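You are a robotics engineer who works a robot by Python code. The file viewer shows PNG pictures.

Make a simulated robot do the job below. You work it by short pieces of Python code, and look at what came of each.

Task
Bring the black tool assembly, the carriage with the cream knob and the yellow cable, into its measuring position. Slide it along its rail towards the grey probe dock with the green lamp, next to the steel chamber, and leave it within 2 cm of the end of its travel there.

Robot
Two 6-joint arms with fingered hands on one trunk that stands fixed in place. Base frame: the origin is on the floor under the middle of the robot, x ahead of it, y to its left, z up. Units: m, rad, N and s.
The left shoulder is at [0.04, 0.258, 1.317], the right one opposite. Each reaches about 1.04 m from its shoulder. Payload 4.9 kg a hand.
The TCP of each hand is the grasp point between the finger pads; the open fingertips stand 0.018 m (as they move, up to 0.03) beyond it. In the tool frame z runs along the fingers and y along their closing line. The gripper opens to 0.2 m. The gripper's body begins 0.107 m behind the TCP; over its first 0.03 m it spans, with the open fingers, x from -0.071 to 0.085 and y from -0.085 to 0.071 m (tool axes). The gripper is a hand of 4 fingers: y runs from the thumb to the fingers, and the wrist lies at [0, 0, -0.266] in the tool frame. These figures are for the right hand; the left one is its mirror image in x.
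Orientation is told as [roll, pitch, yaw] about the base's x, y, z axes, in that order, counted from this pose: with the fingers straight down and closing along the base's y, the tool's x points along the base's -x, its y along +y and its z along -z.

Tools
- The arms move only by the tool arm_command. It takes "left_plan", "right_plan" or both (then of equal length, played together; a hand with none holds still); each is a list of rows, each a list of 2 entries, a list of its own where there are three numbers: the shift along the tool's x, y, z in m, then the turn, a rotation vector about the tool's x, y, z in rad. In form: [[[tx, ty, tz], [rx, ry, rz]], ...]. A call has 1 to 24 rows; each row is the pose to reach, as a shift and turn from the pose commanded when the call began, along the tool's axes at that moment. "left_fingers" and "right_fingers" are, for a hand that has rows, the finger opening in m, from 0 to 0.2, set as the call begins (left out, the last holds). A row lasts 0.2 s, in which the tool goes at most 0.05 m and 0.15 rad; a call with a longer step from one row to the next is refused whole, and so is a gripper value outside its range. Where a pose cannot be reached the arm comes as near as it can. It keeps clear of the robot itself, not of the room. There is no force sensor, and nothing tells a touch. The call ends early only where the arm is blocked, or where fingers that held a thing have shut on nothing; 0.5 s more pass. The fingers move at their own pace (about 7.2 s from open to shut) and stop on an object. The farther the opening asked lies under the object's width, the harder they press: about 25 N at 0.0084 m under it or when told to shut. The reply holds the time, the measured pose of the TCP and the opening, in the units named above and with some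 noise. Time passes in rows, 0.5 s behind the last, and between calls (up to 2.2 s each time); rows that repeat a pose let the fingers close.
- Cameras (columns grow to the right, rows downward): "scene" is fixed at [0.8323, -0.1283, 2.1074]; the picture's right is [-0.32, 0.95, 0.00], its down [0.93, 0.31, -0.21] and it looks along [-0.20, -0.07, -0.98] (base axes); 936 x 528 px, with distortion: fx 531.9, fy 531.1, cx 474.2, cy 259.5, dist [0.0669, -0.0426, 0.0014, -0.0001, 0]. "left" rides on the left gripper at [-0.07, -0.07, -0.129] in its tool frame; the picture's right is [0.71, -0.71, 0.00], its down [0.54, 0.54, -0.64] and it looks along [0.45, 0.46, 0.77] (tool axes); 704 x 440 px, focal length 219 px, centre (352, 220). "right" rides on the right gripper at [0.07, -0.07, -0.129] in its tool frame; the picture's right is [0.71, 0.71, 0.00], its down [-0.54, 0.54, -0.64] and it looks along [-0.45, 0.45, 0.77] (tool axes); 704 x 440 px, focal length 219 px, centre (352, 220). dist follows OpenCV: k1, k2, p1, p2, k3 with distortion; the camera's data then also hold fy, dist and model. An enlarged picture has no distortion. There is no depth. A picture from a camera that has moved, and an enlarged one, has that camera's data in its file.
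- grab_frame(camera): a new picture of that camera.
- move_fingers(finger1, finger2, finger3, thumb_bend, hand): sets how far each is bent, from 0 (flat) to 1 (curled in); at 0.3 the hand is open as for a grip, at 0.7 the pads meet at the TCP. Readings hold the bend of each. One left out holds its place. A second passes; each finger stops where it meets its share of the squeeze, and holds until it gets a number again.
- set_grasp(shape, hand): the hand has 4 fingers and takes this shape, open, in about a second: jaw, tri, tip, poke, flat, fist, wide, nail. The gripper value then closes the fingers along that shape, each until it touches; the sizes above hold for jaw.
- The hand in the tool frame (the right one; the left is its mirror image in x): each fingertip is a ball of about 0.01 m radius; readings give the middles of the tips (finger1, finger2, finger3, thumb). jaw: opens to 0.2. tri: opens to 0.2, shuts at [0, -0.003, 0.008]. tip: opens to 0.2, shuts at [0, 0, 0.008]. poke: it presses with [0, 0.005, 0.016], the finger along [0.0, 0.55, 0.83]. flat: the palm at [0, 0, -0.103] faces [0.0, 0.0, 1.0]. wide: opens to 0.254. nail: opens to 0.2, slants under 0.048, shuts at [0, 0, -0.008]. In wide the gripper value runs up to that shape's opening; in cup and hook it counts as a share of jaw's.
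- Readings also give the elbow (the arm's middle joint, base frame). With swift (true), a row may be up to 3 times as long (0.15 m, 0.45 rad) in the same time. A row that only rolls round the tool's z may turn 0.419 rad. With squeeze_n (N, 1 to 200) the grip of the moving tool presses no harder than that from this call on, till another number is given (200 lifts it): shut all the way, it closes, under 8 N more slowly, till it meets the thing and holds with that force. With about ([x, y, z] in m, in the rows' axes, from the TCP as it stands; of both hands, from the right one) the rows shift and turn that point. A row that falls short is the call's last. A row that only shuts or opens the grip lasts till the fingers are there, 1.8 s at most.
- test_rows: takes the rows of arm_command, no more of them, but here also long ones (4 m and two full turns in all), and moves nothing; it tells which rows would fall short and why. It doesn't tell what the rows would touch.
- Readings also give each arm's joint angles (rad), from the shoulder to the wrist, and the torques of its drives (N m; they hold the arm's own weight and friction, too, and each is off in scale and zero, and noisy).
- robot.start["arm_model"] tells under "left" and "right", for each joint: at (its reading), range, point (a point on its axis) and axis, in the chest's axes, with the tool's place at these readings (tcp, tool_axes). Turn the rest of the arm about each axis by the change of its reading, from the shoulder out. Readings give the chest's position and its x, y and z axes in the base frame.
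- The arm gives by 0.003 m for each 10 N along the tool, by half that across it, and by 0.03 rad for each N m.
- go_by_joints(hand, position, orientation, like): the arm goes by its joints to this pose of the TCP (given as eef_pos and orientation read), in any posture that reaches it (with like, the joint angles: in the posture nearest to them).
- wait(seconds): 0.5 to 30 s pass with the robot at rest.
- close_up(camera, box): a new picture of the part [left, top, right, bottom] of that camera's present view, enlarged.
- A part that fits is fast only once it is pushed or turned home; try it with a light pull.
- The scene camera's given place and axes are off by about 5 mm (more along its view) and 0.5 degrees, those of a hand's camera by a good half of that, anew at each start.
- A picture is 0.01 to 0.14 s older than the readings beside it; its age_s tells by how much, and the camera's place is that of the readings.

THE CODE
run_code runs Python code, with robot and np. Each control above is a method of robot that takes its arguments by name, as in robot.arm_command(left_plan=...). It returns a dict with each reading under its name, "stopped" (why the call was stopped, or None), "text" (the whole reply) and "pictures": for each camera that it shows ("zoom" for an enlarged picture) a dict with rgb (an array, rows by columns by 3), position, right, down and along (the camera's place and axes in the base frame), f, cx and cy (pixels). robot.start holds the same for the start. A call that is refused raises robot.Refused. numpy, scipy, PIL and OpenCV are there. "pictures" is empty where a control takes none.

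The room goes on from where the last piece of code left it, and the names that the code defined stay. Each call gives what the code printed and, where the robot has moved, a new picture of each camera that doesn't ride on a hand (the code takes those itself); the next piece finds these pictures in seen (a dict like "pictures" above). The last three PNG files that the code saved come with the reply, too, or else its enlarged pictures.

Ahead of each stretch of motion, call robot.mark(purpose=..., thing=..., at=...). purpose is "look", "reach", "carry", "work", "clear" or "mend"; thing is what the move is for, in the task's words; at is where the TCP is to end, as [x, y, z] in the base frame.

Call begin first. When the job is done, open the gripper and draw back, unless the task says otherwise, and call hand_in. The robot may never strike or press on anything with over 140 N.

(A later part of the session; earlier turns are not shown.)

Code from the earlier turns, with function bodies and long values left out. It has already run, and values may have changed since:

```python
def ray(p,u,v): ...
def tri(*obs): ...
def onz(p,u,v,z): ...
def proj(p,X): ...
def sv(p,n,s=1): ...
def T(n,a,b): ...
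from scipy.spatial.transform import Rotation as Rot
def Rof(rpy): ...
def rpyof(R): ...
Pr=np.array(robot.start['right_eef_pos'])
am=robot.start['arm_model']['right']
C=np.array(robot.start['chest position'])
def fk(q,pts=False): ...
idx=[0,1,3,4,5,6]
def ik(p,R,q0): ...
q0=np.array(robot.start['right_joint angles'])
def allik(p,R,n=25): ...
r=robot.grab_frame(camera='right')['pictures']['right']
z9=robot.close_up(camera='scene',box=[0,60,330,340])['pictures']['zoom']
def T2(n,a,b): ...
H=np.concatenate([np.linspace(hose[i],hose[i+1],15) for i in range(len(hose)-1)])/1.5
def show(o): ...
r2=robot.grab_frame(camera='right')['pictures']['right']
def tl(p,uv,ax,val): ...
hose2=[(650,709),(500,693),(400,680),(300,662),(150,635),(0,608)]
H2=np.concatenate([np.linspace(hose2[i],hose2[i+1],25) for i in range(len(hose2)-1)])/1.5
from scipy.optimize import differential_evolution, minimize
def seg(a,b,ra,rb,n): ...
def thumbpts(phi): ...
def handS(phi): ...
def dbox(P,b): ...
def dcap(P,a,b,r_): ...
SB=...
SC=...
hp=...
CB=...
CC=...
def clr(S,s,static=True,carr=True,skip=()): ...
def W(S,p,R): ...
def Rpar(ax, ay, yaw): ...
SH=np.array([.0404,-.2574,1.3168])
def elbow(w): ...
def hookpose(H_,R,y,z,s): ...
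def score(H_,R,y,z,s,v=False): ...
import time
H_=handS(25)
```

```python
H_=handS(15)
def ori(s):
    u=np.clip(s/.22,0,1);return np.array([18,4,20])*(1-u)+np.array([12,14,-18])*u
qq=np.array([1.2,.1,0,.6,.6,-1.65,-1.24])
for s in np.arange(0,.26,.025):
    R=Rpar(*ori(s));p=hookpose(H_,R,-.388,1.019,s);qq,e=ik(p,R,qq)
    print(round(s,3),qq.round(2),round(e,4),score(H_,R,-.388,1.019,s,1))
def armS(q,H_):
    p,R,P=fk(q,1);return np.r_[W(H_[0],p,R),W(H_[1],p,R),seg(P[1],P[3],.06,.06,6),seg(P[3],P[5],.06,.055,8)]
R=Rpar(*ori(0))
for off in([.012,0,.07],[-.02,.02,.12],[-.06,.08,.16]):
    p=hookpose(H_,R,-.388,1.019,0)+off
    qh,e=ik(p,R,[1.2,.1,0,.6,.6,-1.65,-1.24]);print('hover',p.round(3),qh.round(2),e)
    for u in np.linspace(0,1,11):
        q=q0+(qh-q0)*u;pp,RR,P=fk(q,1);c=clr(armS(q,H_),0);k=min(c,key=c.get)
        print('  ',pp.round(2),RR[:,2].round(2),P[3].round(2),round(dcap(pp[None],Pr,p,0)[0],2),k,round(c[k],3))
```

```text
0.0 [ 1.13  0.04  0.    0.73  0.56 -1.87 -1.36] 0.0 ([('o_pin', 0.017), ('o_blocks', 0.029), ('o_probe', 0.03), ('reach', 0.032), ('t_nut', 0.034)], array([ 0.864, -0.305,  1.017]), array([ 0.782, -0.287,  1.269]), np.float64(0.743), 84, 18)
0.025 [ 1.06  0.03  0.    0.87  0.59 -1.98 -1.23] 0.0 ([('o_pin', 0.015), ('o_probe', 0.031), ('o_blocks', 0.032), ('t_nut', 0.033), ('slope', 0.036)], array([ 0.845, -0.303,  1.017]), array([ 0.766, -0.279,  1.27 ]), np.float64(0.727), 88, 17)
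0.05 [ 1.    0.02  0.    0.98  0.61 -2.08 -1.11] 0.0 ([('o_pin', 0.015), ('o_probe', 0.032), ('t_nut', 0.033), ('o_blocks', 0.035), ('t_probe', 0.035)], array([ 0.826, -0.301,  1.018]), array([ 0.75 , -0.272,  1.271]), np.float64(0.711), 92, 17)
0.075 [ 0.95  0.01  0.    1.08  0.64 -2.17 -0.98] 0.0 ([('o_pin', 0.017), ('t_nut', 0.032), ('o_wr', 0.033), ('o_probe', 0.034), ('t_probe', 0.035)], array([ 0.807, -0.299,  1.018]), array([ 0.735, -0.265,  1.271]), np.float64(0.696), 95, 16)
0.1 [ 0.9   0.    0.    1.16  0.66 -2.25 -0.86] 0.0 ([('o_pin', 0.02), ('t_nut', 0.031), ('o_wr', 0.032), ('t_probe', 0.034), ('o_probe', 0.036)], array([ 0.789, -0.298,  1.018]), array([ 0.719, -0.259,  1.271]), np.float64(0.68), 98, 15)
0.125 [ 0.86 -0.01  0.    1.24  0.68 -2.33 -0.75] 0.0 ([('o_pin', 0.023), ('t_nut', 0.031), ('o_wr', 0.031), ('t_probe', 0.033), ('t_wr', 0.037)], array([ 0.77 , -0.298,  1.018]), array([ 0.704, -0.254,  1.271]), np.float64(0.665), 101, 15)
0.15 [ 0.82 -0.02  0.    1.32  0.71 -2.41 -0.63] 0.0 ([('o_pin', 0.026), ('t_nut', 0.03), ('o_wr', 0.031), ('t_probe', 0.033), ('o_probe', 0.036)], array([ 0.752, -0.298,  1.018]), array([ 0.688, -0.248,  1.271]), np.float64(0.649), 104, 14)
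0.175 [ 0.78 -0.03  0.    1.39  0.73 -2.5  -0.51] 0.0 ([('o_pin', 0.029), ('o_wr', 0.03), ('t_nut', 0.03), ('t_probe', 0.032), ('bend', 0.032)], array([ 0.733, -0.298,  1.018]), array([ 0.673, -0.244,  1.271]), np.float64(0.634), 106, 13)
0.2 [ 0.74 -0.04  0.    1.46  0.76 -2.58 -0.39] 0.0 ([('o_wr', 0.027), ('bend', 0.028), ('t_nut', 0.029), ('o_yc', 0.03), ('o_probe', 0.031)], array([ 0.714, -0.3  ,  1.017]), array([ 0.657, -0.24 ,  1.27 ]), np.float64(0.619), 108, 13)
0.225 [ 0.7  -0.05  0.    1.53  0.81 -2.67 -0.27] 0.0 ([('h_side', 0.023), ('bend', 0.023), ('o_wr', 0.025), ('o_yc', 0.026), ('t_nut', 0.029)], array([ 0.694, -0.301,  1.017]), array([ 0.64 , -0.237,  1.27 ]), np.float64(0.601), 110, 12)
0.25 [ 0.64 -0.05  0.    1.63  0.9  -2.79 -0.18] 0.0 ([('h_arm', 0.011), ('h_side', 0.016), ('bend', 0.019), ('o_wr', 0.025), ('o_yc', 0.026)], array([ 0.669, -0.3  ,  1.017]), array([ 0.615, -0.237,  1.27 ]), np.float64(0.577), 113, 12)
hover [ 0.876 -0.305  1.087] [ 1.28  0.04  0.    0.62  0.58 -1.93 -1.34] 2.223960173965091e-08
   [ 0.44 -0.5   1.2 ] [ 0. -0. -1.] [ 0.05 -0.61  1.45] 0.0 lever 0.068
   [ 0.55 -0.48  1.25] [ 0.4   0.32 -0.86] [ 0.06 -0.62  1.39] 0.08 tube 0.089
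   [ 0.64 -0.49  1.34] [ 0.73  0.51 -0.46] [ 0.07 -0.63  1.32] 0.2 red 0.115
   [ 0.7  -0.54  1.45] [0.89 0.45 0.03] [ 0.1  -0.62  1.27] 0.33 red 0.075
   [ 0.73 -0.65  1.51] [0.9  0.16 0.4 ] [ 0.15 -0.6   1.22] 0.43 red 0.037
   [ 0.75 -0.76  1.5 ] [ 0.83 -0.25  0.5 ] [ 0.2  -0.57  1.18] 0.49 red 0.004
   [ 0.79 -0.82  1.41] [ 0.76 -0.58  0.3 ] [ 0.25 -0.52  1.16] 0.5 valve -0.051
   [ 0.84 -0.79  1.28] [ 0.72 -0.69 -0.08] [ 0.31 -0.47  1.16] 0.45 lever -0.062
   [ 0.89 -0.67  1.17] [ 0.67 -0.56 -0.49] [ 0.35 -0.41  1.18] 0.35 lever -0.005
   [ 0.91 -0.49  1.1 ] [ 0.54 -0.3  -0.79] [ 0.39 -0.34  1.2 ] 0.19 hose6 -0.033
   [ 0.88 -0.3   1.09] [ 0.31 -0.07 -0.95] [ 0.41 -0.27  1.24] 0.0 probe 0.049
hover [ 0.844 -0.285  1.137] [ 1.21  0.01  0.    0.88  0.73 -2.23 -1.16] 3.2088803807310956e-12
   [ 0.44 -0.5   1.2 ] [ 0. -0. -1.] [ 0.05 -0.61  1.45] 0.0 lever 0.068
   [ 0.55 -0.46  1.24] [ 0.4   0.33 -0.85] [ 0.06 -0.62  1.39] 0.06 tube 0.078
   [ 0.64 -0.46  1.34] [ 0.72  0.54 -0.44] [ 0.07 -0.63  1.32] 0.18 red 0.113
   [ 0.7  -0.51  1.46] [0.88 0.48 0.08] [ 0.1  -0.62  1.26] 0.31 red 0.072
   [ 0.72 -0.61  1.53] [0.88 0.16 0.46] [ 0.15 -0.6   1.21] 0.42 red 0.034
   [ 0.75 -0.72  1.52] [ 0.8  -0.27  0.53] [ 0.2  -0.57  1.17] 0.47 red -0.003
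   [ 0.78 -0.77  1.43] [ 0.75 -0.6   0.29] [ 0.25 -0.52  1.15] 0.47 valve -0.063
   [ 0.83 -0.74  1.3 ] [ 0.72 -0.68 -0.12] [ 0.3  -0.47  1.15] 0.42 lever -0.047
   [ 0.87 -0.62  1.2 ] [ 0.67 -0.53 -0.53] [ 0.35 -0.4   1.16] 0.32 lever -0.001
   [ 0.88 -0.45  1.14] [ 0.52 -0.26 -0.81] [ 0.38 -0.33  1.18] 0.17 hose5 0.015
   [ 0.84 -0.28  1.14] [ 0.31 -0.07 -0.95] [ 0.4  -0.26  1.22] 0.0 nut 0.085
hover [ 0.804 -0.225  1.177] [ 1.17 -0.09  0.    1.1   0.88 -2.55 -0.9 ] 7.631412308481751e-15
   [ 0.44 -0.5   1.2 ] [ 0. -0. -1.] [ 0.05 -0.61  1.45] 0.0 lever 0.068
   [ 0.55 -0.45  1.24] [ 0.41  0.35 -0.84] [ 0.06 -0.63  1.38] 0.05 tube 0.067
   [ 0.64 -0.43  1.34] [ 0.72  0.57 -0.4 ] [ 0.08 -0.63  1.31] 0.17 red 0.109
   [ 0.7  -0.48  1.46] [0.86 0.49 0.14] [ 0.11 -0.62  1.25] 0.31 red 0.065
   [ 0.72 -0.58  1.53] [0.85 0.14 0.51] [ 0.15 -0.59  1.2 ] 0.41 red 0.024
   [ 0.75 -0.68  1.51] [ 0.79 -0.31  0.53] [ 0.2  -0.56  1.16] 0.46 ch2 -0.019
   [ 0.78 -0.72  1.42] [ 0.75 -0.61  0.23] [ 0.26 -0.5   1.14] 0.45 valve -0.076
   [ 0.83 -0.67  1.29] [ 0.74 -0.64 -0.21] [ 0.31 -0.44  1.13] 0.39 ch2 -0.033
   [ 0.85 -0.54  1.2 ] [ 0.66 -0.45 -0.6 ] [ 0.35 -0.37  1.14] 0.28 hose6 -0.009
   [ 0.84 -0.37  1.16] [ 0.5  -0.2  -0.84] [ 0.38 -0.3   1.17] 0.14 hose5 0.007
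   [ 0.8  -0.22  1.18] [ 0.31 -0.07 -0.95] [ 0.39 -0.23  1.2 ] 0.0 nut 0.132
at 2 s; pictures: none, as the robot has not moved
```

```python
for nm,uv,rad in(('redA',(530,490),.04),('redB',(450,410),.05),('stand',(285,255),.04),('gcab',(628,420),.01)):
    SC[nm]=(onz(z9,uv[0]/1.5,uv[1]/1.5,1.15),onz(z9,uv[0]/1.5,uv[1]/1.5,1.5),rad);print(nm,SC[nm])
AX=np.array(am['axis']);PT=np.array(am['point'])
def fkv(Q):
    n=len(Q);R=np.tile(np.eye(3),(n,1,1));t=np.zeros((n,3));P=[]
    for i in range(7):
        P.append(R@PT[i]+t+C)
        if i==2:continue
        Ri=Rot.from_rotvec(np.outer(Q[:,i]-am['at'][i],AX[i]/np.linalg.norm(AX[i]))).as_matrix()
        t=np.einsum('nij,nj->ni',R,PT[i]-Ri@PT[i])+t;R=R@Ri
    return R@np.array(am['tcp'])+t+C,R@np.array(am['tool_axes']).T,P
HS=np.r_[H_[0][::4],H_[1][::2]]
def pathclr(Q,v=False):
    p,R,P=fkv(Q)
    S=[np.c_[(np.einsum('nij,kj->nki',R,HS[:,:3])+p[:,None]).reshape(-1,3),np.tile(HS[:,3],len(Q))]]
    for u in(.5,.75,1):S.append(np.c_[P[1]+(P[3]-P[1])*u,np.full(len(Q),.065)])
    for u in(.2,.4,.6,.8,1):S.append(np.c_[P[3]+(P[5]-P[3])*u,np.full(len(Q),.06)])
    c=clr(np.concatenate(S),0,carr=v)
    if v:return sorted([(round(float(x),3),k) for k,x in c.items()])[:4]
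    return np.array(list(c.values())),p,R
def plen(p,R):
    return np.linalg.norm(np.diff(p,axis=0),axis=1).sum(),np.linalg.norm(Rot.from_matrix(R[1:]@R[:-1].transpose(0,2,1)).as_rotvec(),axis=1).sum()
def ori(s):
    u=np.clip(s/.22,0,1);return np.array([17,-1,24])*(1-u)+np.array([12,15,-18])*u
Rh=Rpar(*ori(0));ph=hookpose(H_,Rh,-.388,1.019,0)+[.005,0,.07];qh,e=ik(ph,Rh,[1.2,.1,0,.6,.6,-1.65,-1.24]);print(ph,qh,e)
def q7(x):q=np.zeros(7);q[idx]=x;return q
U=np.linspace(0,1,16)[:,None]
def paths(x,mode):
    qm=q7(x[:6]);Q1=q0+(qm-q0)*U
    Q2=qm+(qh-qm)*U if mode==0 else (1-U)**2*qm+2*U*(1-U)*q7(x[6:])+U**2*qh
    return Q1,Q2
def cost(x,mode,v=False):
    J=0
    for k,Q in enumerate(paths(x,mode)):
        c,p,R=pathclr(Q);L,A=plen(p,R);dev=dcap(p,p[0],p[-1],0).max()
        J+=L+.12*A+.05*np.abs(np.diff(Q,axis=0)).sum()+40*np.maximum(.035-c,0).sum()
        if k==0 or mode==0:J+=20*max(dev-.175,0)+20*max(min(p[0,2],p[-1,2])-.03-p[:,2].min(),0)
        elif mode==1:J+=10*max(Q[:,5].max()+.5,0)+10*max(Q[:,1].max()-1.2,0)
        if v:print(' len',round(L,2),round(A,2),'dev',round(dev,3),pathclr(Q,1));print(np.c_[p,R[:,:,2]][::3].round(2))
    return J
sol={}
for mode in(0,1):
    b=[(.8,2.2),(-.3,1.9),(.3,2.4),(-2.7,2.7),(-2.7,2.7),(-2.9,2.9)]*(mode+1);t=time.time()
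    res=differential_evolution(cost,b,args=(mode,),maxiter=50+mode*20,popsize=10-3*mode,seed=2,polish=False)
    res=minimize(cost,res.x,args=(mode,),method='Powell',bounds=b,options=dict(maxfev=1500)) if 0 else res
    sol[mode]=res.x;print(mode,res.x.round(2),round(res.fun,2),round(time.time()-t));cost(res.x,mode,1)
```

```text
redA (array([ 0.7641, -0.7135,  1.15  ]), array([ 0.7891, -0.4996,  1.5   ]), 0.04)
redB (array([ 0.7311, -0.787 ,  1.15  ]), array([ 0.7681, -0.5462,  1.5   ]), 0.05)
stand (array([ 0.6671, -0.9406,  1.15  ]), array([ 0.7275, -0.6437,  1.5   ]), 0.04)
gcab (array([ 0.6999, -0.6724,  1.15  ]), array([ 0.7483, -0.4735,  1.5   ]), 0.01)
[ 0.86191924 -0.30781295  1.09273686] [ 1.24720962  0.0790123   0.          0.70302123  0.74354279 -2.03420602
 -1.36572757] 3.409200617072417e-12
0 [ 1.91  0.28  0.57 -0.05  0.01  1.07] 3.95 11
 len 0.99 3.62 dev 0.176 [(0.028, 'valve'), (0.037, 'lever'), (0.038, 'redB'), (0.044, 'stand')]
[[ 0.44 -0.5   1.2   0.   -0.   -1.  ]
 [ 0.57 -0.49  1.37  0.59  0.52 -0.62]
 [ 0.62 -0.54  1.59  0.75  0.63  0.21]
 [ 0.63 -0.64  1.76  0.51  0.29  0.81]
 [ 0.69 -0.67  1.86  0.39 -0.14  0.91]
 [ 0.78 -0.52  1.96  0.58 -0.23  0.78]]
 len 0.99 3.82 dev 0.175 [(0.035, 'redA'), (0.037, 'gcab'), (0.046, 'bar'), (0.049, 'probe')]
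[[ 0.78 -0.52  1.96  0.58 -0.23  0.78]
 [ 0.91 -0.49  1.8   0.87 -0.22  0.44]
 [ 0.98 -0.44  1.61  0.99 -0.16  0.  ]
 [ 0.99 -0.39  1.41  0.9  -0.07 -0.43]
 [ 0.95 -0.34  1.23  0.64  0.   -0.76]
 [ 0.86 -0.31  1.09  0.29  0.02 -0.96]]
1 [ 1.21  1.1   1.92  1.56 -1.36 -0.52  1.74  0.05  1.58  1.5  -2.67 -0.65] 3.14 27
 len 0.9 3.74 dev 0.164 [(0.068, 'lever'), (0.073, 'red'), (0.074, 'ch2'), (0.076, 'valve')]
[[ 0.44 -0.5   1.2   0.   -0.   -1.  ]
 [ 0.54 -0.35  1.34  0.47  0.62 -0.63]
 [ 0.56 -0.32  1.6   0.63  0.75  0.2 ]
 [ 0.54 -0.44  1.77  0.65  0.31  0.69]
 [ 0.55 -0.51  1.77  0.83 -0.01  0.56]
 [ 0.56 -0.44  1.71  0.96  0.21  0.17]]
 len 0.79 1.57 dev 0.158 [(0.036, 'valve'), (0.043, 'lever'), (0.046, 'bar'), (0.049, 'probe')]
[[ 0.56 -0.44  1.71  0.96  0.21  0.17]
 [ 0.62 -0.41  1.69  0.97  0.23  0.  ]
 [ 0.7  -0.36  1.65  0.94  0.25 -0.23]
 [ 0.79 -0.31  1.55  0.83  0.23 -0.5 ]
 [ 0.86 -0.29  1.36  0.62  0.15 -0.77]
 [ 0.86 -0.31  1.09  0.29  0.02 -0.96]]
at 2 s; pictures: none, as the robot has not moved
```

```python
b=[(.6,2.2),(-.3,1.2),(.3,2.4),(-2.7,2.7),(-2.7,-.55),(-2.9,2.9)]*2
best=[]
for x0 in(sol[1],[1.2,1.1,1.9,.8,-.7,0,1.7,.05,1.5,1.0,-2.3,-.7],[1.0,1.2,1.9,1.3,-1.,-.5,1.8,.3,1.3,1.3,-2.6,-.9]):
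    res=minimize(cost,x0,args=(1,),method='SLSQP',bounds=b,options=dict(maxiter=60,eps=1e-3))
    print(res.x.round(2),round(res.fun,3));cost(res.x,1,1);best.append((res.fun,res.x))
```

```text
[ 1.2   1.1   1.92  1.56 -1.36 -0.52  1.74  0.05  1.58  1.5  -2.67 -0.65] 3.139
 len 0.9 3.74 dev 0.163 [(0.068, 'lever'), (0.073, 'red'), (0.074, 'ch2'), (0.076, 'valve')]
[[ 0.44 -0.5   1.2   0.   -0.   -1.  ]
 [ 0.54 -0.35  1.34  0.47  0.62 -0.63]
 [ 0.56 -0.32  1.6   0.63  0.75  0.2 ]
 [ 0.54 -0.44  1.77  0.65  0.31  0.69]
 [ 0.56 -0.51  1.77  0.83 -0.01  0.56]
 [ 0.56 -0.44  1.71  0.96  0.21  0.17]]
 len 0.79 1.57 dev 0.157 [(0.035, 'valve'), (0.042, 'lever'), (0.046, 'bar'), (0.049, 'probe')]
[[ 0.56 -0.44  1.71  0.96  0.21  0.17]
 [ 0.62 -0.41  1.69  0.97  0.23 -0.  ]
 [ 0.7  -0.36  1.64  0.94  0.25 -0.23]
 [ 0.79 -0.31  1.54  0.83  0.22 -0.51]
 [ 0.86 -0.29  1.36  0.62  0.15 -0.77]
 [ 0.86 -0.31  1.09  0.29  0.02 -0.96]]
[ 1.37  0.82  1.91  1.04 -1.22 -1.11  1.3   0.06  2.15  0.97 -2.59 -1.11] 3.223
 len 0.9 3.98 dev 0.175 [(0.035, 'valve'), (0.042, 'lever'), (0.058, 'red'), (0.074, 'ch2')]
[[ 0.44 -0.5   1.2   0.   -0.   -1.  ]
 [ 0.55 -0.36  1.34  0.5   0.6  -0.63]
 [ 0.55 -0.32  1.6   0.62  0.76  0.21]
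 [ 0.5  -0.42  1.8   0.51  0.35  0.79]
 [ 0.5  -0.5   1.85  0.61 -0.04  0.79]
 [ 0.53 -0.44  1.84  0.84  0.06  0.54]]
 len 0.86 1.9 dev 0.104 [(0.035, 'redA'), (0.039, 'valve'), (0.041, 'lever'), (0.046, 'bar')]
[[ 0.53 -0.44  1.84  0.84  0.06  0.54]
 [ 0.61 -0.39  1.74  0.97  0.01  0.25]
 [ 0.69 -0.37  1.64  1.   -0.04 -0.07]
 [ 0.78 -0.34  1.51  0.91 -0.05 -0.42]
 [ 0.85 -0.32  1.34  0.67 -0.02 -0.74]
 [ 0.86 -0.31  1.09  0.29  0.02 -0.96]]
[ 1.21  0.99  1.93  1.21 -1.01 -0.6   1.96  0.14  1.78  1.35 -2.7  -0.58] 3.153
 len 0.85 3.55 dev 0.172 [(0.044, 'valve'), (0.054, 'lever'), (0.061, 'red'), (0.074, 'ch2')]
[[ 0.44 -0.5   1.2   0.   -0.   -1.  ]
 [ 0.53 -0.35  1.33  0.44  0.6  -0.67]
 [ 0.55 -0.31  1.57  0.59  0.8   0.11]
 [ 0.52 -0.39  1.76  0.55  0.47  0.69]
 [ 0.53 -0.48  1.81  0.66  0.09  0.75]
 [ 0.55 -0.44  1.79  0.85  0.17  0.49]]
 len 0.85 1.94 dev 0.145 [(0.035, 'gcab'), (0.036, 'valve'), (0.043, 'lever'), (0.046, 'bar')]
[[ 0.55 -0.44  1.79  0.85  0.17  0.49]
 [ 0.58 -0.42  1.79  0.95  0.13  0.29]
 [ 0.64 -0.39  1.76  0.99  0.11  0.03]
 [ 0.74 -0.35  1.66  0.94  0.09 -0.32]
 [ 0.84 -0.32  1.45  0.72  0.07 -0.69]
 [ 0.86 -0.31  1.09  0.29  0.02 -0.96]]
at 2 s; pictures: none, as the robot has not moved
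```

```python
xb=best[0][1];qm=q7(xb[:6]);pm,Rm=fk(qm)
robot.mark(purpose='reach',thing='black tool assembly (carriage)',at=(ph-[0,0,.07]).round(3).tolist())
o=robot.move_fingers(thumb_bend=0.39,hand='right');show(o)
try:
    o=robot.go_by_joints(hand='right',position=pm.tolist(),orientation=rpyof(Rm).tolist(),like=qm.tolist());show(o);print(o['text'][:300])
except robot.Refused as e:print('refused',e)
```

```text
{'stopped': None, 'time_s': 2.9, 'right_eef_pos': [0.438, -0.5, 1.1998], 'right_orientation': [0.0, 0.0, -0.373], 'right_finger_gap': 0.0613, 'right_shape': 'fingers', 'right_bend': [0.75, 0.75, 0.75, 0.32], 'right_fingertips': [[0.0345, 0.0008, -0.0388], [-0.0006, 0.0347, -0.0393], [-0.0333, 0.0009, -0.0388], [-0.0001, -0.0394, 0.0172]], 'right_joint angles': [0.138, 1.934, 0.0, 1.944, -1.798, 1.909, 1.676], 'right_joint torques': [12.3, 21.75, 1.27, -4.35, -0.4, 0.0, -0.13], 'right_elbow': [0.0548, -0.6063, 1.4534]}
{'stopped': None, 'time_s': 9.9, 'right_eef_pos': [0.5591, -0.4381, 1.7071], 'right_orientation': [2.016, -1.164, -1.766], 'right_finger_gap': 0.0897, 'right_shape': 'fingers', 'right_bend': [0.75, 0.75, 0.75, 0.37], 'right_fingertips': [[0.0345, 0.0008, -0.0388], [-0.0006, 0.0347, -0.0393], [-0.0333, 0.0009, -0.0388], [0.0003, -0.0875, 0.0086]], 'right_joint angles': [0.639, 2.037, 0.0, 1.925, 1.861, -0.353, -0.702], 'right_joint torques': [7.03, 16.68, 1.44, -6.86, -0.51, 1.4, -0.24], 'right_elbow': [-0.0352, -0.5899, 1.4695]}
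time_s: 9.9
left_eef_pos: [0.4439, 0.4062, 1.1995]
left_orientation: [0.0, -0.001, 0.001]
left_finger_gap: 0.1998
left_shape: jaw
left_bend: [0.3, 0.3, 0.3, 0.3]
left_fingertips: [[-0.1087, -0.0005, 0.0081], [0.0002, 0.1103, 0.0082], [0.1101, -0.0006, 0.0082], [-0.0006, -0.11, 0.0084]]
left_joint an
at 10 s; pictures: scene
```

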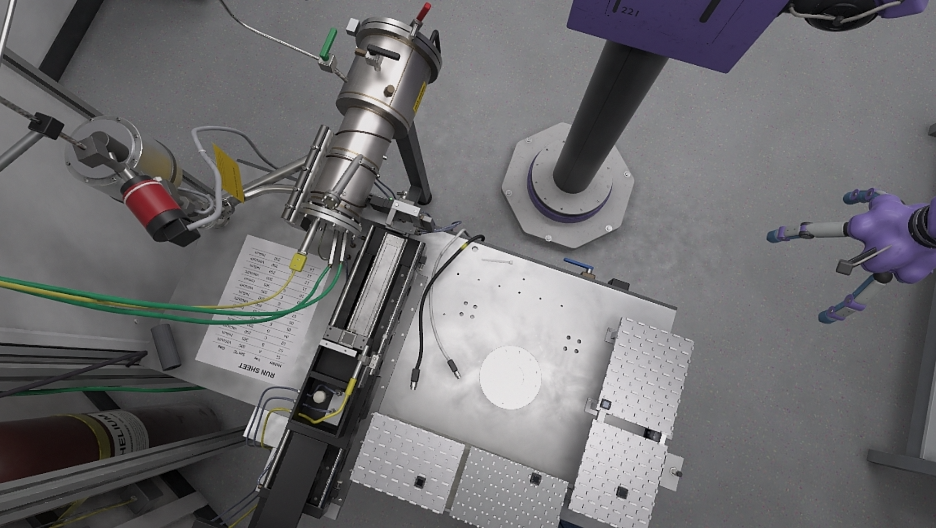

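```python
print(o['text'][-700:]);print([k for k in o])
qc=np.array(o['right_joint angles']);print(fk(qc)[0],pm)
for s in allik(pm,Rm,30):
    Q=q0+(s-q0)*U;c,p,R=pathclr(Q);print(s.round(2),'dev',dcap(p,p[0],p[-1],0).max().round(3),np.linalg.norm(p-(p[0]+(p[-1]-p[0])*U),axis=1).max().round(3))
z11=robot.close_up(camera='scene',box=[290,0,460,130])['pictures']['zoom'];sv(z11,'a.png',1.5)
r3=robot.grab_frame(camera='right')['pictures']['right'];sv(r3,'b.png',2)
```

```text
8]
left_joint torques: [10.66, 15.34, -0.18, -11.59, 0.07, -0.06, 0.02]
left_elbow: [0.0839, 0.5115, 1.5894]
right_eef_pos: [0.5591, -0.4381, 1.7071]
right_orientation: [2.016, -1.164, -1.766]
right_finger_gap: 0.0897
right_shape: fingers
right_bend: [0.75, 0.75, 0.75, 0.37]
right_fingertips: [[0.0345, 0.0008, -0.0388], [-0.0006, 0.0347, -0.0393], [-0.0333, 0.0009, -0.0388], [0.0003, -0.0875, 0.0086]]
right_joint angles: [0.639, 2.037, 0.0, 1.925, 1.861, -0.353, -0.702]
right_joint torques: [7.03, 16.68, 1.44, -6.86, -0.51, 1.4, -0.24]
right_elbow: [-0.0352, -0.5899, 1.4695]
chest position: [0.0006, 0.0005, 1.3168]
chest axes: [[1.0, 0.0, -0.0001], [0.0, 1.0, 0.0002], [0.0001, -0.0002, 1.0]]
['stopped', 'text', 'time_s', 'left_eef_pos', 'left_orientation', 'left_finger_gap', 'left_shape', 'left_bend', 'left_fingertips', 'left_joint angles', 'left_joint torques', 'left_elbow', 'right_eef_pos', 'right_orientation', 'right_finger_gap', 'right_shape', 'right_bend', 'right_fingertips', 'right_joint angles', 'right_joint torques', 'right_elbow', 'chest position', 'chest axes', 'pictures']
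[ 0.5596486  -0.4382404   1.70684409] [ 0.55922463 -0.43930158  1.70757953]
[ 0.64  2.04  0.    1.92  1.88 -0.36 -0.71] dev 0.191 0.229
[ 1.2   1.1   0.    1.92  1.56 -1.36 -0.52] dev 0.163 0.273
[ 0.64  2.04  0.    1.92 -1.45  0.36  2.25] dev 0.099 0.104
[ 1.2   1.1   0.    1.92 -2.35  1.36  1.85] dev 0.091 0.1
at 10 s; pictures: a.png, b.png
```

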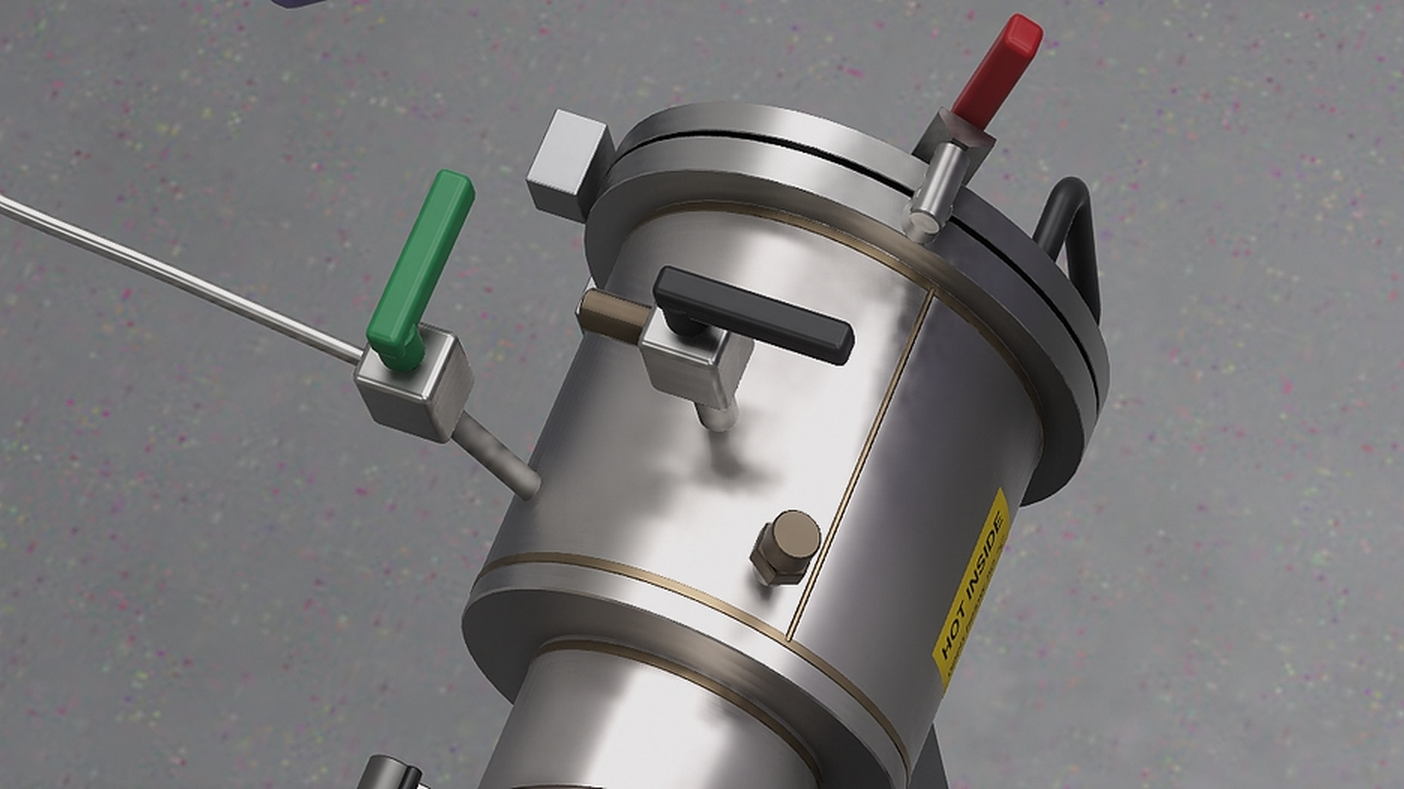

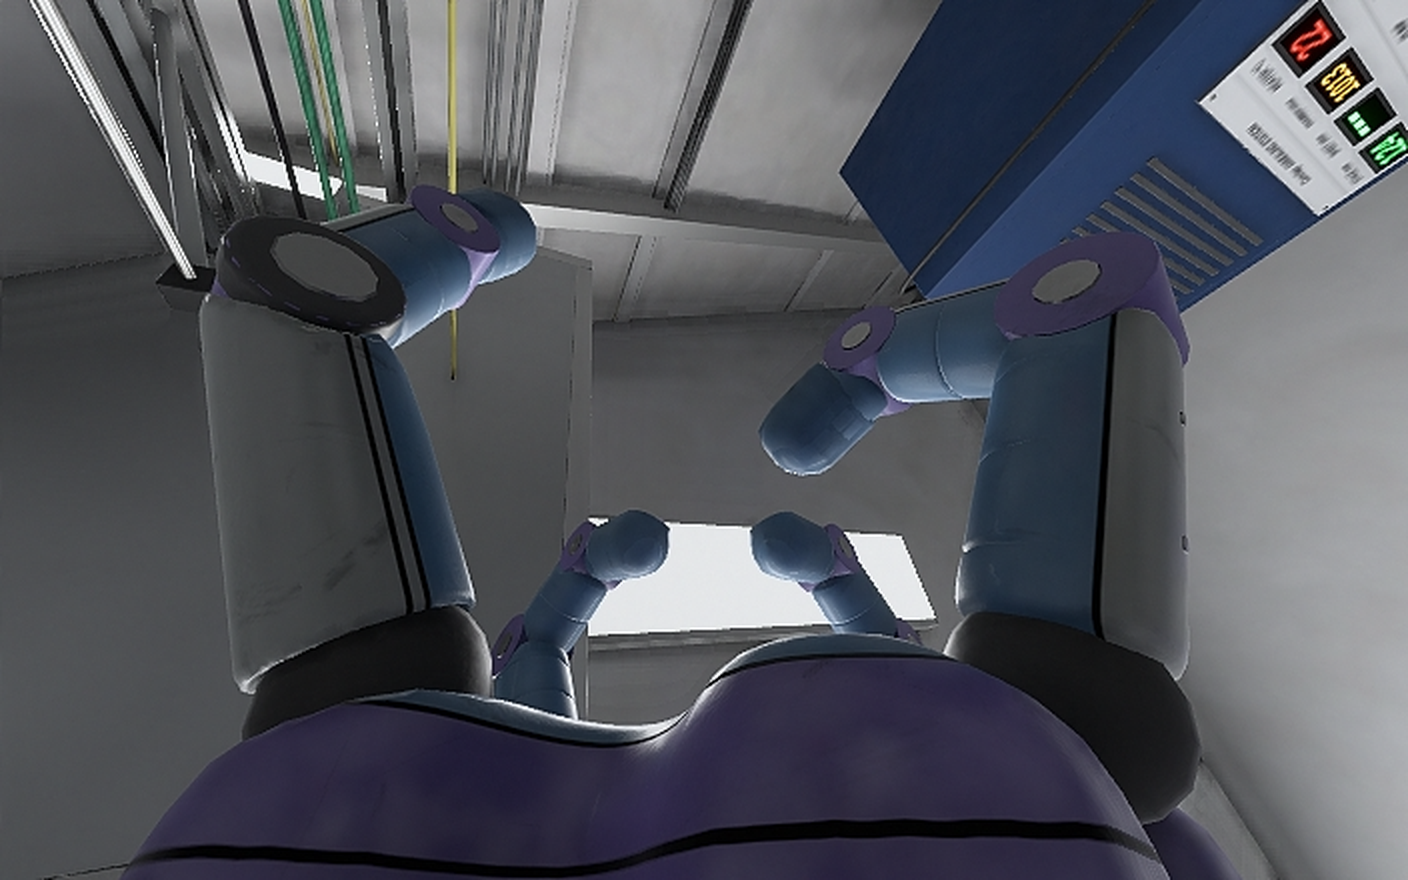

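```python
Rr=Rof(o['right_orientation']);Pr=np.array(o['right_eef_pos'])
tP=tl(r3,(325/2,264/2),0,.013);tD=tl(r3,(456/2,216/2),0,.0115);print(tP,tD)
tP[0]=0;tD[0]=0
def thumbpts(phi):return np.array([0,-.053,-.117]),tP,tD,np.array([0,-.0875,.0086])
H_=handS(0);HS=np.r_[H_[0][::4],H_[1][::2]]
SC['green']=(onz(z11,457/1.5,180/1.5,1.18),onz(z11,388/1.5,335/1.5,1.18),.015);print(SC['green'])
SC['green2']=(onz(z11,457/1.5,180/1.5,1.14),onz(z11,388/1.5,335/1.5,1.14),.015)
for s in(0,.1,.2,.25):
    print(s,score(H_,Rpar(*ori(s)),-.388,1.019,s,1))
    res=differential_evolution(lambda x:-score(H_,Rpar(*x[:3]),x[3],1.019,s),[(-15,50),(-30,40),(-50,40),(-.41,-.375)],maxiter=30,popsize=10,seed=1,polish=False)
    print('   opt',res.x.round(3),score(H_,Rpar(*res.x[:3]),res.x[3],1.019,s,1))
```

```text
[ 0.013  -0.098  -0.0583] [ 0.0115 -0.0954 -0.0151]
(array([ 0.2992, -0.5933,  1.18  ]), array([ 0.3574, -0.5935,  1.18  ]), 0.015)
0 ([('o_pin', 0.021), ('o_blocks', 0.028), ('o_probe', 0.03), ('reach', 0.034), ('o_wr', 0.035)], array([ 0.856, -0.308,  1.018]), array([ 0.778, -0.313,  1.273]), np.float64(0.741), 86, 9)
   opt [11.925 -1.481 39.06  -0.38 ] ([('t_nut', 0.033), ('o_blocks', 0.033), ('o_pin', 0.033), ('h_hose4', 0.033), ('h_hose3', 0.034)], array([ 0.833, -0.313,  1.018]), array([ 0.778, -0.319,  1.278]), np.float64(0.741), 91, 0)
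0.1 ([('o_pin', 0.016), ('o_wr', 0.03), ('o_probe', 0.033), ('o_nut', 0.038), ('o_blocks', 0.038)], array([ 0.786, -0.3  ,  1.016]), array([ 0.718, -0.271,  1.272]), np.float64(0.68), 99, 13)
   opt [ 7.55  -2.905  1.202 -0.384] ([('o_wr', 0.038), ('t_nut', 0.038), ('t_wr', 0.038), ('h_hose2', 0.039), ('o_probe', 0.039)], array([ 0.788, -0.296,  1.032]), array([ 0.754, -0.31 ,  1.295]), np.float64(0.715), 103, 7)
0.2 ([('o_wr', 0.022), ('o_pin', 0.027), ('o_yc', 0.028), ('o_probe', 0.029), ('bend', 0.029)], array([ 0.717, -0.301,  1.012]), array([ 0.66 , -0.239,  1.264]), np.float64(0.622), 107, 17)
   opt [ 15.176  11.368 -13.302  -0.38 ] ([('o_wr', 0.031), ('bend', 0.031), ('t_nut', 0.031), ('slope', 0.032), ('h_side', 0.033)], array([ 0.716, -0.293,  1.016]), array([ 0.647, -0.241,  1.267]), np.float64(0.609), 106, 19)
0.25 ([('h_arm', 0.007), ('h_side', 0.015), ('o_wr', 0.02), ('bend', 0.021), ('o_yc', 0.025)], array([ 0.673, -0.302,  1.011]), array([ 0.618, -0.234,  1.262]), np.float64(0.581), 111, 17)
   opt [ -2.624  33.527 -13.404  -0.377] ([('t_nut', 0.018), ('h_arm', 0.018), ('bend', 0.019), ('t_probe', 0.019), ('o_wr', 0.02)], array([ 0.659, -0.3  ,  0.978]), array([ 0.671, -0.153,  1.2  ]), np.float64(0.649), 113, 2)
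at 10 s; pictures: none, as the robot has not moved
```

```python
def ori(s):
    return np.array([np.interp(s,[0,.12,.24],v) for v in([15,13,9.5],[-5,3,18],[27,-3,-18])])
YH,ZH=-.385,1.019
qq=qh
for s in np.arange(0,.26,.025):
    R=Rpar(*ori(s));p=hookpose(H_,R,YH,ZH,s);qq,e=ik(p,R,qq)
    print(round(s,3),qq.round(2),round(e,4),score(H_,R,YH,ZH,s,1)[0][:3])
Rh=Rpar(*ori(0));ph=hookpose(H_,Rh,YH,ZH,0)+[.008,0,.06];qh,e=ik(ph,Rh,qh);print(ph,qh,e)
def paths(x,mode=1):
    qm=q7(x[:6]);return qc+(qm-qc)*U,(1-U)**2*qm+2*U*(1-U)*q7(x[6:])+U**2*qh
def cost(x,v=False):
    J=0
    for k,Q in enumerate(paths(x)):
        c,p,R=pathclr(Q);L,A=plen(p,R);dev=np.linalg.norm(p-(p[0]+(p[-1]-p[0])*U),axis=1).max()
        J+=L+.15*A+.05*np.abs(np.diff(Q,axis=0)).sum()+40*np.maximum(.035-c,0).sum()
        if k==0:J+=20*max(dev-.15,0)+20*max(min(p[0,2],p[-1,2])-.02-p[:,2].min(),0)
        if v:print(' len',round(L,2),round(A,2),'dev',round(dev,3),pathclr(Q,1));print(np.c_[p,R[:,:,2]][::3].round(2))
    return J
b=[(1.4,2.1),(0,.5),(.7,2.2),(.3,2.3),(-2.6,-1.),(-1.8,0)]+[(1.1,2.1),(-.2,.4),(.6,2.),(.3,2.),(-2.7,-1.2),(-1.8,0)]
res=differential_evolution(cost,b,maxiter=120,popsize=7,seed=2,polish=False);xb=res.x;print(xb.round(2),res.fun);cost(xb,1)
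qm=q7(xb[:6]);pm,Rm=fk(qm)
for s in allik(pm,Rm,30):
    Q=qc+(s-qc)*U;c,p,R=pathclr(Q);print(s.round(2),np.linalg.norm(p-(p[0]+(p[-1]-p[0])*U),axis=1).max().round(3),pathclr(Q,1))
```

```text
0.0 [ 1.15  0.11  0.    0.71  0.8  -1.97 -1.46] 0.0 [('o_pin', 0.028), ('reach', 0.03), ('o_blocks', 0.031)]
0.025 [ 1.08  0.09  0.    0.84  0.82 -2.07 -1.28] 0.0 [('o_pin', 0.026), ('o_blocks', 0.032), ('o_probe', 0.032)]
0.05 [ 1.03  0.08  0.    0.95  0.83 -2.15 -1.11] 0.0 [('o_pin', 0.023), ('o_probe', 0.032), ('o_blocks', 0.035)]
0.075 [ 0.99  0.07  0.    1.04  0.85 -2.23 -0.95] 0.0 [('o_pin', 0.024), ('o_probe', 0.034), ('o_wr', 0.036)]
0.1 [ 0.94  0.05  0.    1.11  0.86 -2.3  -0.8 ] 0.0 [('o_pin', 0.027), ('o_wr', 0.033), ('o_probe', 0.036)]
0.125 [ 0.9   0.04  0.    1.19  0.86 -2.38 -0.65] 0.0 [('o_pin', 0.03), ('o_wr', 0.032), ('o_probe', 0.037)]
0.15 [ 0.85  0.01  0.    1.27  0.84 -2.46 -0.56] 0.0 [('o_pin', 0.03), ('o_wr', 0.031), ('bend', 0.034)]
0.175 [ 0.8  -0.01  0.    1.35  0.82 -2.54 -0.47] 0.0 [('o_wr', 0.027), ('o_pin', 0.03), ('bend', 0.03)]
0.2 [ 0.75 -0.04  0.    1.42  0.78 -2.6  -0.39] 0.0 [('o_wr', 0.023), ('bend', 0.027), ('o_pin', 0.03)]
0.225 [ 0.7  -0.07  0.    1.49  0.73 -2.66 -0.33] 0.0 [('o_wr', 0.018), ('bend', 0.024), ('h_side', 0.024)]
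0.25 [ 0.65 -0.1   0.    1.56  0.73 -2.72 -0.27] 0.0 [('h_arm', 0.008), ('o_wr', 0.016), ('h_side', 0.02)]
[ 0.85790265 -0.30762201  1.08372388] [ 1.27021131  0.102967    0.          0.63773329  0.82053133 -2.03227538
 -1.42729641] 5.829307857226439e-09
[ 1.52  0.5   1.77  1.29 -1.97 -0.7   1.2   0.06  1.35  1.15 -2.25 -1.28] 1.6530694424687695
 len 0.24 0.33 dev 0.102 [(0.035, 'green'), (0.035, 'valve'), (0.041, 'lever'), (0.071, 'green2')]
[[ 0.56 -0.44  1.71  0.96  0.21  0.17]
 [ 0.55 -0.48  1.7   0.97  0.18  0.17]
 [ 0.57 -0.5   1.69  0.97  0.15  0.16]
 [ 0.59 -0.49  1.69  0.98  0.14  0.14]
 [ 0.61 -0.44  1.71  0.98  0.15  0.1 ]
 [ 0.61 -0.37  1.75  0.99  0.15  0.06]]
 len 0.75 1.43 dev 0.116 [(0.037, 'bar'), (0.038, 'redA'), (0.04, 'probe'), (0.041, 'nut')]
[[ 0.61 -0.37  1.75  0.99  0.15  0.06]
 [ 0.73 -0.34  1.62  0.95  0.19 -0.25]
 [ 0.81 -0.31  1.47  0.83  0.2  -0.52]
 [ 0.86 -0.29  1.33  0.66  0.19 -0.73]
 [ 0.87 -0.28  1.2   0.46  0.15 -0.88]
 [ 0.86 -0.31  1.08  0.26  0.09 -0.96]]
[ 1.52  0.5   0.    1.77  1.29 -1.97 -0.7 ] 0.102 [(0.035, 'green'), (0.035, 'valve'), (0.041, 'lever'), (0.071, 'green2')]
at 10 s; pictures: none, as the robot has not moved
```

```python
xb=np.array([1.62,.48,1.65,1.3,-2.02,-.72,1.25,.02,1.3,1.12,-2.25,-1.28]);cost(xb,1)
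qm=q7(xb[:6]);pm,Rm=fk(qm);S=allik(pm,Rm,40);print(S)
assert len(S)==1
o=robot.go_by_joints(hand='right',position=pm.tolist(),orientation=rpyof(Rm).tolist(),like=qm.tolist());show(o)
```

```text
len 0.28 0.39 dev 0.122 [(0.048, 'green'), (0.05, 'valve'), (0.057, 'lever'), (0.077, 'red')]
[[ 0.56 -0.44  1.71  0.96  0.21  0.17]
 [ 0.55 -0.5   1.71  0.97  0.16  0.19]
 [ 0.56 -0.53  1.71  0.97  0.12  0.19]
 [ 0.59 -0.52  1.71  0.98  0.11  0.15]
 [ 0.61 -0.47  1.73  0.99  0.13  0.1 ]
 [ 0.61 -0.39  1.77  0.99  0.14  0.04]]
 len 0.79 1.42 dev 0.127 [(0.037, 'bar'), (0.04, 'probe'), (0.041, 'nut'), (0.045, 'cross')]
[[ 0.61 -0.39  1.77  0.99  0.14  0.04]
 [ 0.74 -0.34  1.64  0.94  0.19 -0.27]
 [ 0.82 -0.3   1.49  0.82  0.21 -0.53]
 [ 0.86 -0.28  1.34  0.65  0.2  -0.74]
 [ 0.87 -0.28  1.2   0.45  0.15 -0.88]
 [ 0.86 -0.31  1.08  0.26  0.09 -0.96]]
[array([ 1.62,  0.48,  0.  ,  1.65,  1.3 , -2.02, -0.72])]
Traceback (most recent call last):
  File "code21", line 5, in <module>
    o=robot.go_by_joints(hand='right',position=pm.tolist(),orientation=rpyof(Rm).tolist(),like=qm.tolist());show(o)
Refused: it found no way there; nothing moved
at 10 s; pictures: scene
```

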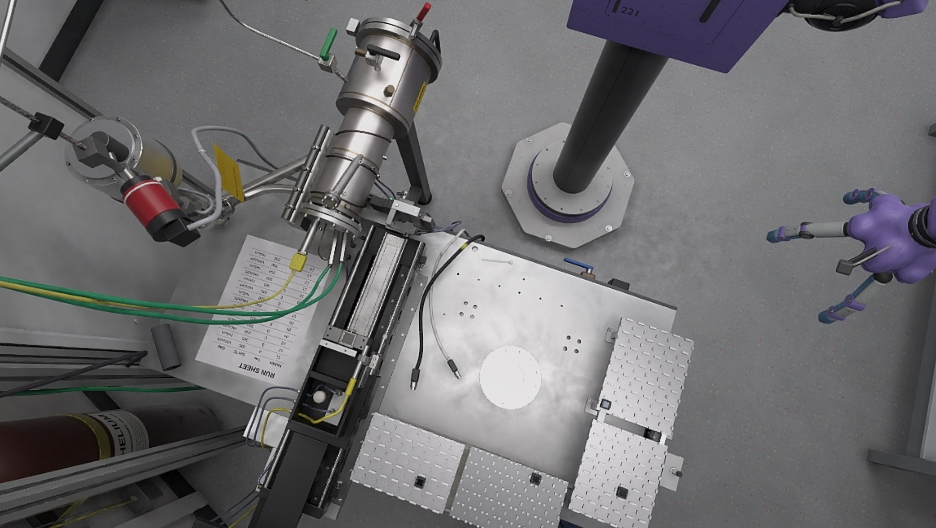

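```python
cmd=[np.array(o['right_eef_pos']),Rof(o['right_orientation'])]
def rows(poses):
    p0,R0_=cmd
    return [[(R0_.T@(p-p0)).tolist(),Rot.from_matrix(R0_.T@R).as_rotvec().tolist()] for p,R in poses]
def test(poses):
    try:t=robot.test_rows(right_plan=rows(poses));print({k:v for k,v in t.items() if k!='pictures'})
    except robot.Refused as e:print('refused',e)
test([(pm,Rm)])
Q1,Q2=paths(xb)
test([fk(q) for q in Q1[1:]])
test([(ph,Rh)])
test([fk(q) for q in np.r_[Q1[1::2],Q2[1:]]])
```

```text
{'stopped': None, 'text': 'right hand would fall short: row 1 (row 1: joint 4 at its end (1 is at the shoulder); short by 0.039 m and 0.105 rad; another posture of the arm reaches the last pose)\nright fingertips at the last pose, as now bent (base frame): [[0.576, -0.394, 1.74], [0.57, -0.365, 1.778], [0.575, -0.403, 1.807], [0.635, -0.477, 1.764]]', 'right hand would fall short': 'row 1 (row 1: joint 4 at its end (1 is at the shoulder); short by 0.039 m and 0.105 rad; another posture of the arm reaches the last pose)', 'right fingertips at the last pose, as now bent (base frame)': [[0.576, -0.394, 1.74], [0.57, -0.365, 1.778], [0.575, -0.403, 1.807], [0.635, -0.477, 1.764]]}
{'stopped': None, 'text': 'right hand would fall short: row 14, 15 (row 14: joint 4 at its end (1 is at the shoulder); short by 0.021 m and 0.035 rad; another posture of the arm reaches the last pose)\nright fingertips at the last pose, as now bent (base frame): [[0.576, -0.394, 1.74], [0.57, -0.365, 1.778], [0.575, -0.403, 1.807], [0.635, -0.477, 1.764]]', 'right hand would fall short': 'row 14, 15 (row 14: joint 4 at its end (1 is at the shoulder); short by 0.021 m and 0.035 rad; another posture of the arm reaches the last pose)', 'right fingertips at the last pose, as now bent (base frame)': [[0.576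, -0.394, 1.74], [0.57, -0.365, 1.778], [0.575, -0.403, 1.807], [0.635, -0.477, 1.764]]}
{'stopped': None, 'text': 'right hand would fall short: row 1 (row 1: joint 4 at its end (1 is at the shoulder); short by 0.434 m and 0.977 rad; another posture of the arm reaches the last pose)\nright fingertips at the last pose, as now bent (base frame): [[0.817, -0.324, 1.112], [0.83, -0.278, 1.12], [0.875, -0.294, 1.131], [0.897, -0.382, 1.079]]', 'right hand would fall short': 'row 1 (row 1: joint 4 at its end (1 is at the shoulder); short by 0.434 m and 0.977 rad; another posture of the arm reaches the last pose)', 'right fingertips at the last pose, as now bent (base frame)': [[0.817, -0.324, 1.112], [0.83, -0.278, 1.12], [0.875, -0.294, 1.131], [0.897, -0.382, 1.079]]}
{'stopped': None, 'text': 'right hand would fall short: row 8, 9, 10, 11, 12, 13, 14, 15, 16, 17, 18, 19, 20, 21, 22, 23 (row 8: joint 4 at its end (1 is at the shoulder); short by 0.055 m and 0.087 rad; another posture of the arm reaches the last pose)\nright fingertips at the last pose, as now bent (base frame): [[0.817, -0.324, 1.112], [0.83, -0.278, 1.12], [0.875, -0.294, 1.131], [0.897, -0.382, 1.079]]', 'right hand would fall short': 'row 8, 9, 10, 11, 12, 13, 14, 15, 16, 17, 18, 19, 20, 21, 22, 23 (row 8: joint 4 at its end (1 is at the shoulder); short by 0.055 m and 0.087 rad; another posture of the arm reaches the last pose)', 'right fingertips at the last pose, as now bent (base frame)': [[0.817, -0.324, 1.112], [0.83, -0.278, 1.12], [0.875, -0.294, 1.131], [0.897, -0.382, 1.079]]}
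at 10 s; pictures: scene
```

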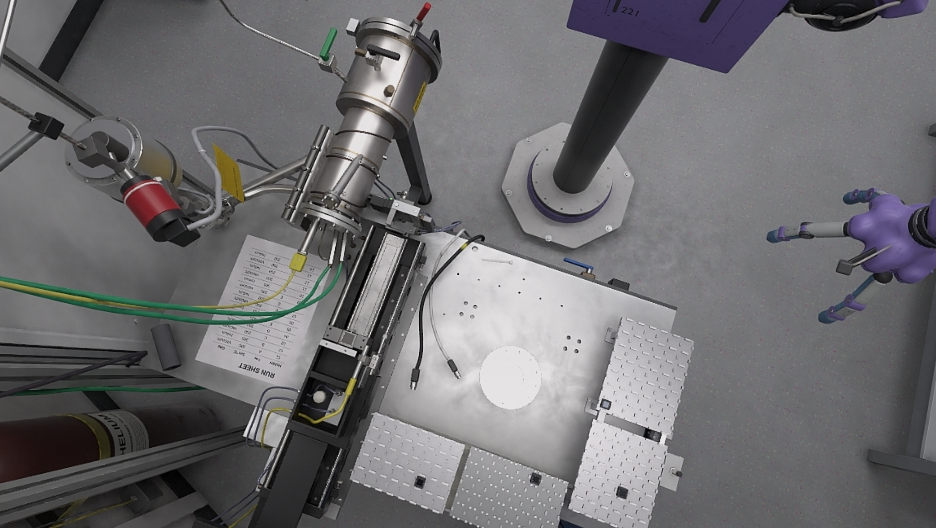

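```python
cands=[[1.62,.48,1.65,1.3,-2.02,-.72],[1.7,.3,1.4,1.2,-2.1,-.8],[1.8,.1,1.3,1.2,-2.1,-.9],[1.75,.45,1.65,1.4,-1.6,-.7],[1.9,.3,1.3,1.4,-1.8,-.8],[2.0,.45,1.3,1.5,-2.0,-.7]]
done=False
for x in cands:
    qm=q7(x);pm,Rm=fk(qm);S=allik(pm,Rm,40);ok=True
    for s in S:
        Q=qc+(s-qc)*U;c,p,R=pathclr(Q);dv=dcap(p,p[0],p[-1],0).max();print(s.round(2),pm.round(2),round(dv,3),pathclr(Q,1)[:2])
        if c.min()<.03 or np.abs(s-qm).max()>.1:ok=False
    if not ok:continue
    try:
        o=robot.go_by_joints(hand='right',position=pm.tolist(),orientation=rpyof(Rm).tolist(),**({} if x is cands[0] else dict(like=qm.tolist())));show(o);done=True;break
    except robot.Refused as e:print('  refused',e)
```

```text
[ 1.62  0.48  0.    1.65  1.3  -2.02 -0.72] [ 0.61 -0.39  1.77] 0.095 [(0.048, 'green'), (0.05, 'valve')]
  refused it found no way there; nothing moved
[ 1.7  0.3  0.   1.4  1.2 -2.1 -0.8] [ 0.69 -0.35  1.75] 0.149 [(0.044, 'green'), (0.045, 'valve')]
  refused it found no way there; nothing moved
[ 1.8  0.1  0.   1.3  1.2 -2.1 -0.9] [ 0.69 -0.21  1.79] 0.144 [(0.041, 'valve'), (0.043, 'green')]
  refused it found no way there; nothing moved
[ 1.75  0.45  0.    1.65  1.4  -1.6  -0.7 ] [ 0.5  -0.3   1.91] 0.093 [(0.061, 'green'), (0.069, 'valve')]
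[ 1.75  0.45  0.    1.65 -2.69  1.6   1.49] [ 0.5  -0.3   1.91] 0.184 [(0.061, 'green'), (0.069, 'valve')]
[ 1.9  0.3  0.   1.3  1.4 -1.8 -0.8] [ 0.59 -0.27  1.91] 0.154 [(0.066, 'green'), (0.076, 'valve')]
[ 1.9   0.3   0.    1.3  -2.86  1.8   1.22] [ 0.59 -0.27  1.91] 0.272 [(0.066, 'green'), (0.076, 'valve')]
[ 2.    0.45  0.    1.3   1.5  -2.   -0.7 ] [ 0.53 -0.37  1.92] 0.177 [(0.09, 'green'), (0.093, 'red')]
  refused it found no way there; nothing moved
at 10 s; pictures: scene
```

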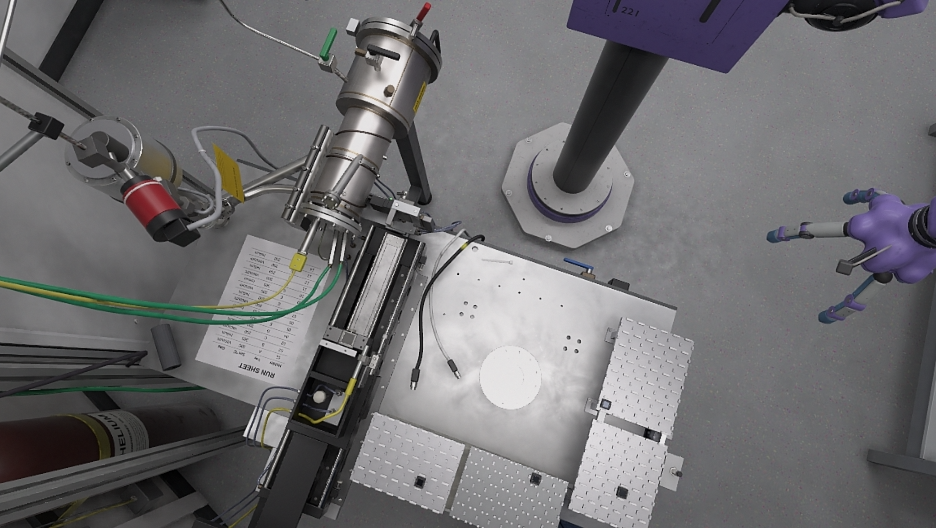

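```python
pm,Rm=np.array(o['right_eef_pos']),Rof(o['right_orientation'])
qm,e=ik(pm,Rm,q7([1.2,1.1,1.92,1.56,-1.36,-.52]))
Q=qc+(qm-qc)*U;c,p,R=pathclr(Q);print(qm,e,p[::3].round(3),pathclr(Q,1))
try:
    o=robot.go_by_joints(hand='right',position=pm.tolist(),orientation=o['right_orientation'],like=qm.tolist());show(o)
except robot.Refused as e:print('  refused',e)
```

```text
[ 1.19776643  1.1051509   0.          1.92591405  1.55781555 -1.35120909
 -0.52810729] 2.6166208124553745e-12 [[ 0.56  -0.438  1.707]
 [ 0.552 -0.458  1.7  ]
 [ 0.549 -0.468  1.694]
 [ 0.551 -0.467  1.692]
 [ 0.556 -0.457  1.696]
 [ 0.559 -0.438  1.707]] [(0.06, 'green'), (0.075, 'red'), (0.078, 'valve'), (0.083, 'green2')]
{'stopped': None, 'time_s': 10.5, 'right_eef_pos': [0.558, -0.4397, 1.7067], 'right_orientation': [2.016, -1.161, -1.765], 'right_finger_gap': 0.0897, 'right_shape': 'fingers', 'right_bend': [0.75, 0.75, 0.75, 0.37], 'right_fingertips': [[0.0345, 0.0008, -0.0388], [-0.0006, 0.0347, -0.0393], [-0.0333, 0.0009, -0.0388], [0.0003, -0.0875, 0.0086]], 'right_joint angles': [0.639, 2.039, 0.0, 1.927, 1.857, -0.351, -0.695], 'right_joint torques': [7.56, 16.83, 1.4, -6.69, -0.66, 1.35, -0.2], 'right_elbow': [-0.0352, -0.5899, 1.4695]}
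at 11 s; pictures: scene
```

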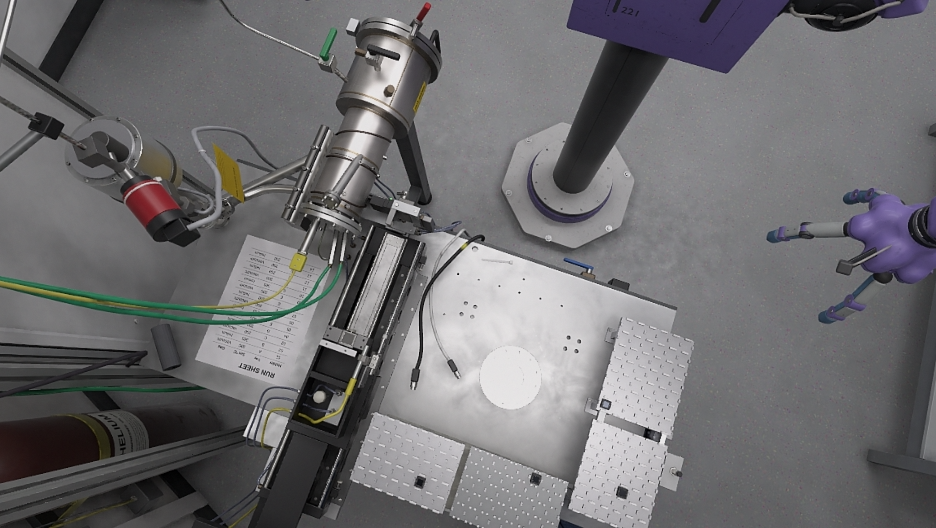

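```python
from scipy.interpolate import PchipInterpolator
cmd=[pm.copy(),Rm.copy()];qc=np.array(o['right_joint angles'])
def tst(poses):
    try:return robot.test_rows(right_plan=rows(poses))['text'].split('\n')[0]
    except robot.Refused as e:return 'refused '+str(e)
def crosspath(over,q1a,q1b):
    K=np.array([qc[idx],[q1a,1.75,1.9,1.7,-.85,-.62],[(q1a+q1b)/2,1.571,1.87,1.62,-1.0,-.6],[q1b,1.39,1.84,1.55,-1.15,-.6],[1.47,.75,1.7,1.36,-1.85,-.68],[1.55,.4,1.6,1.28,-2.05,-.78]])
    f=PchipInterpolator(-K[:,1],K)
    q2s=np.r_[np.linspace(qc[1],1.571,6)[1:],np.linspace(1.571,.4,12)[1:]]
    Q=np.array([q7(f(-v)) for v in q2s]);P=[]
    for q in Q:
        p,R=fk(q);P.append((p+np.array([0,-over,0])*np.exp(-((q[1]-1.571)/.15)**2),R))
    return Q,P
for over in(0,.002,.004,.007):
    for q1a,q1b in((1.0,1.1),(1.05,1.05)):
        Q,P=crosspath(over,q1a,q1b);print(over,q1a,tst(P))
print(np.array([p for p,R in P]).round(3),pathclr(Q,1))
```

```text
0 1.0 every row is in reach
0 1.05 every row is in reach
0.002 1.0 every row is in reach
0.002 1.05 every row is in reach
0.004 1.0 every row is in reach
0.004 1.05 every row is in reach
0.007 1.0 every row is in reach
0.007 1.05 every row is in reach
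[[ 0.501 -0.465  1.758]
 [ 0.461 -0.491  1.786]
 [ 0.459 -0.513  1.784]
 [ 0.484 -0.53   1.762]
 [ 0.51  -0.542  1.741]
 [ 0.54  -0.546  1.715]
 [ 0.57  -0.546  1.686]
 [ 0.588 -0.547  1.673]
 [ 0.594 -0.545  1.677]
 [ 0.594 -0.54   1.692]
 [ 0.593 -0.528  1.711]
 [ 0.597 -0.509  1.726]
 [ 0.613 -0.482  1.729]
 [ 0.632 -0.448  1.727]
 [ 0.652 -0.407  1.724]
 [ 0.672 -0.361  1.716]] [(0.051, 'green'), (0.056, 'valve'), (0.064, 'lever'), (0.075, 'red')]
at 11 s; pictures: scene
```

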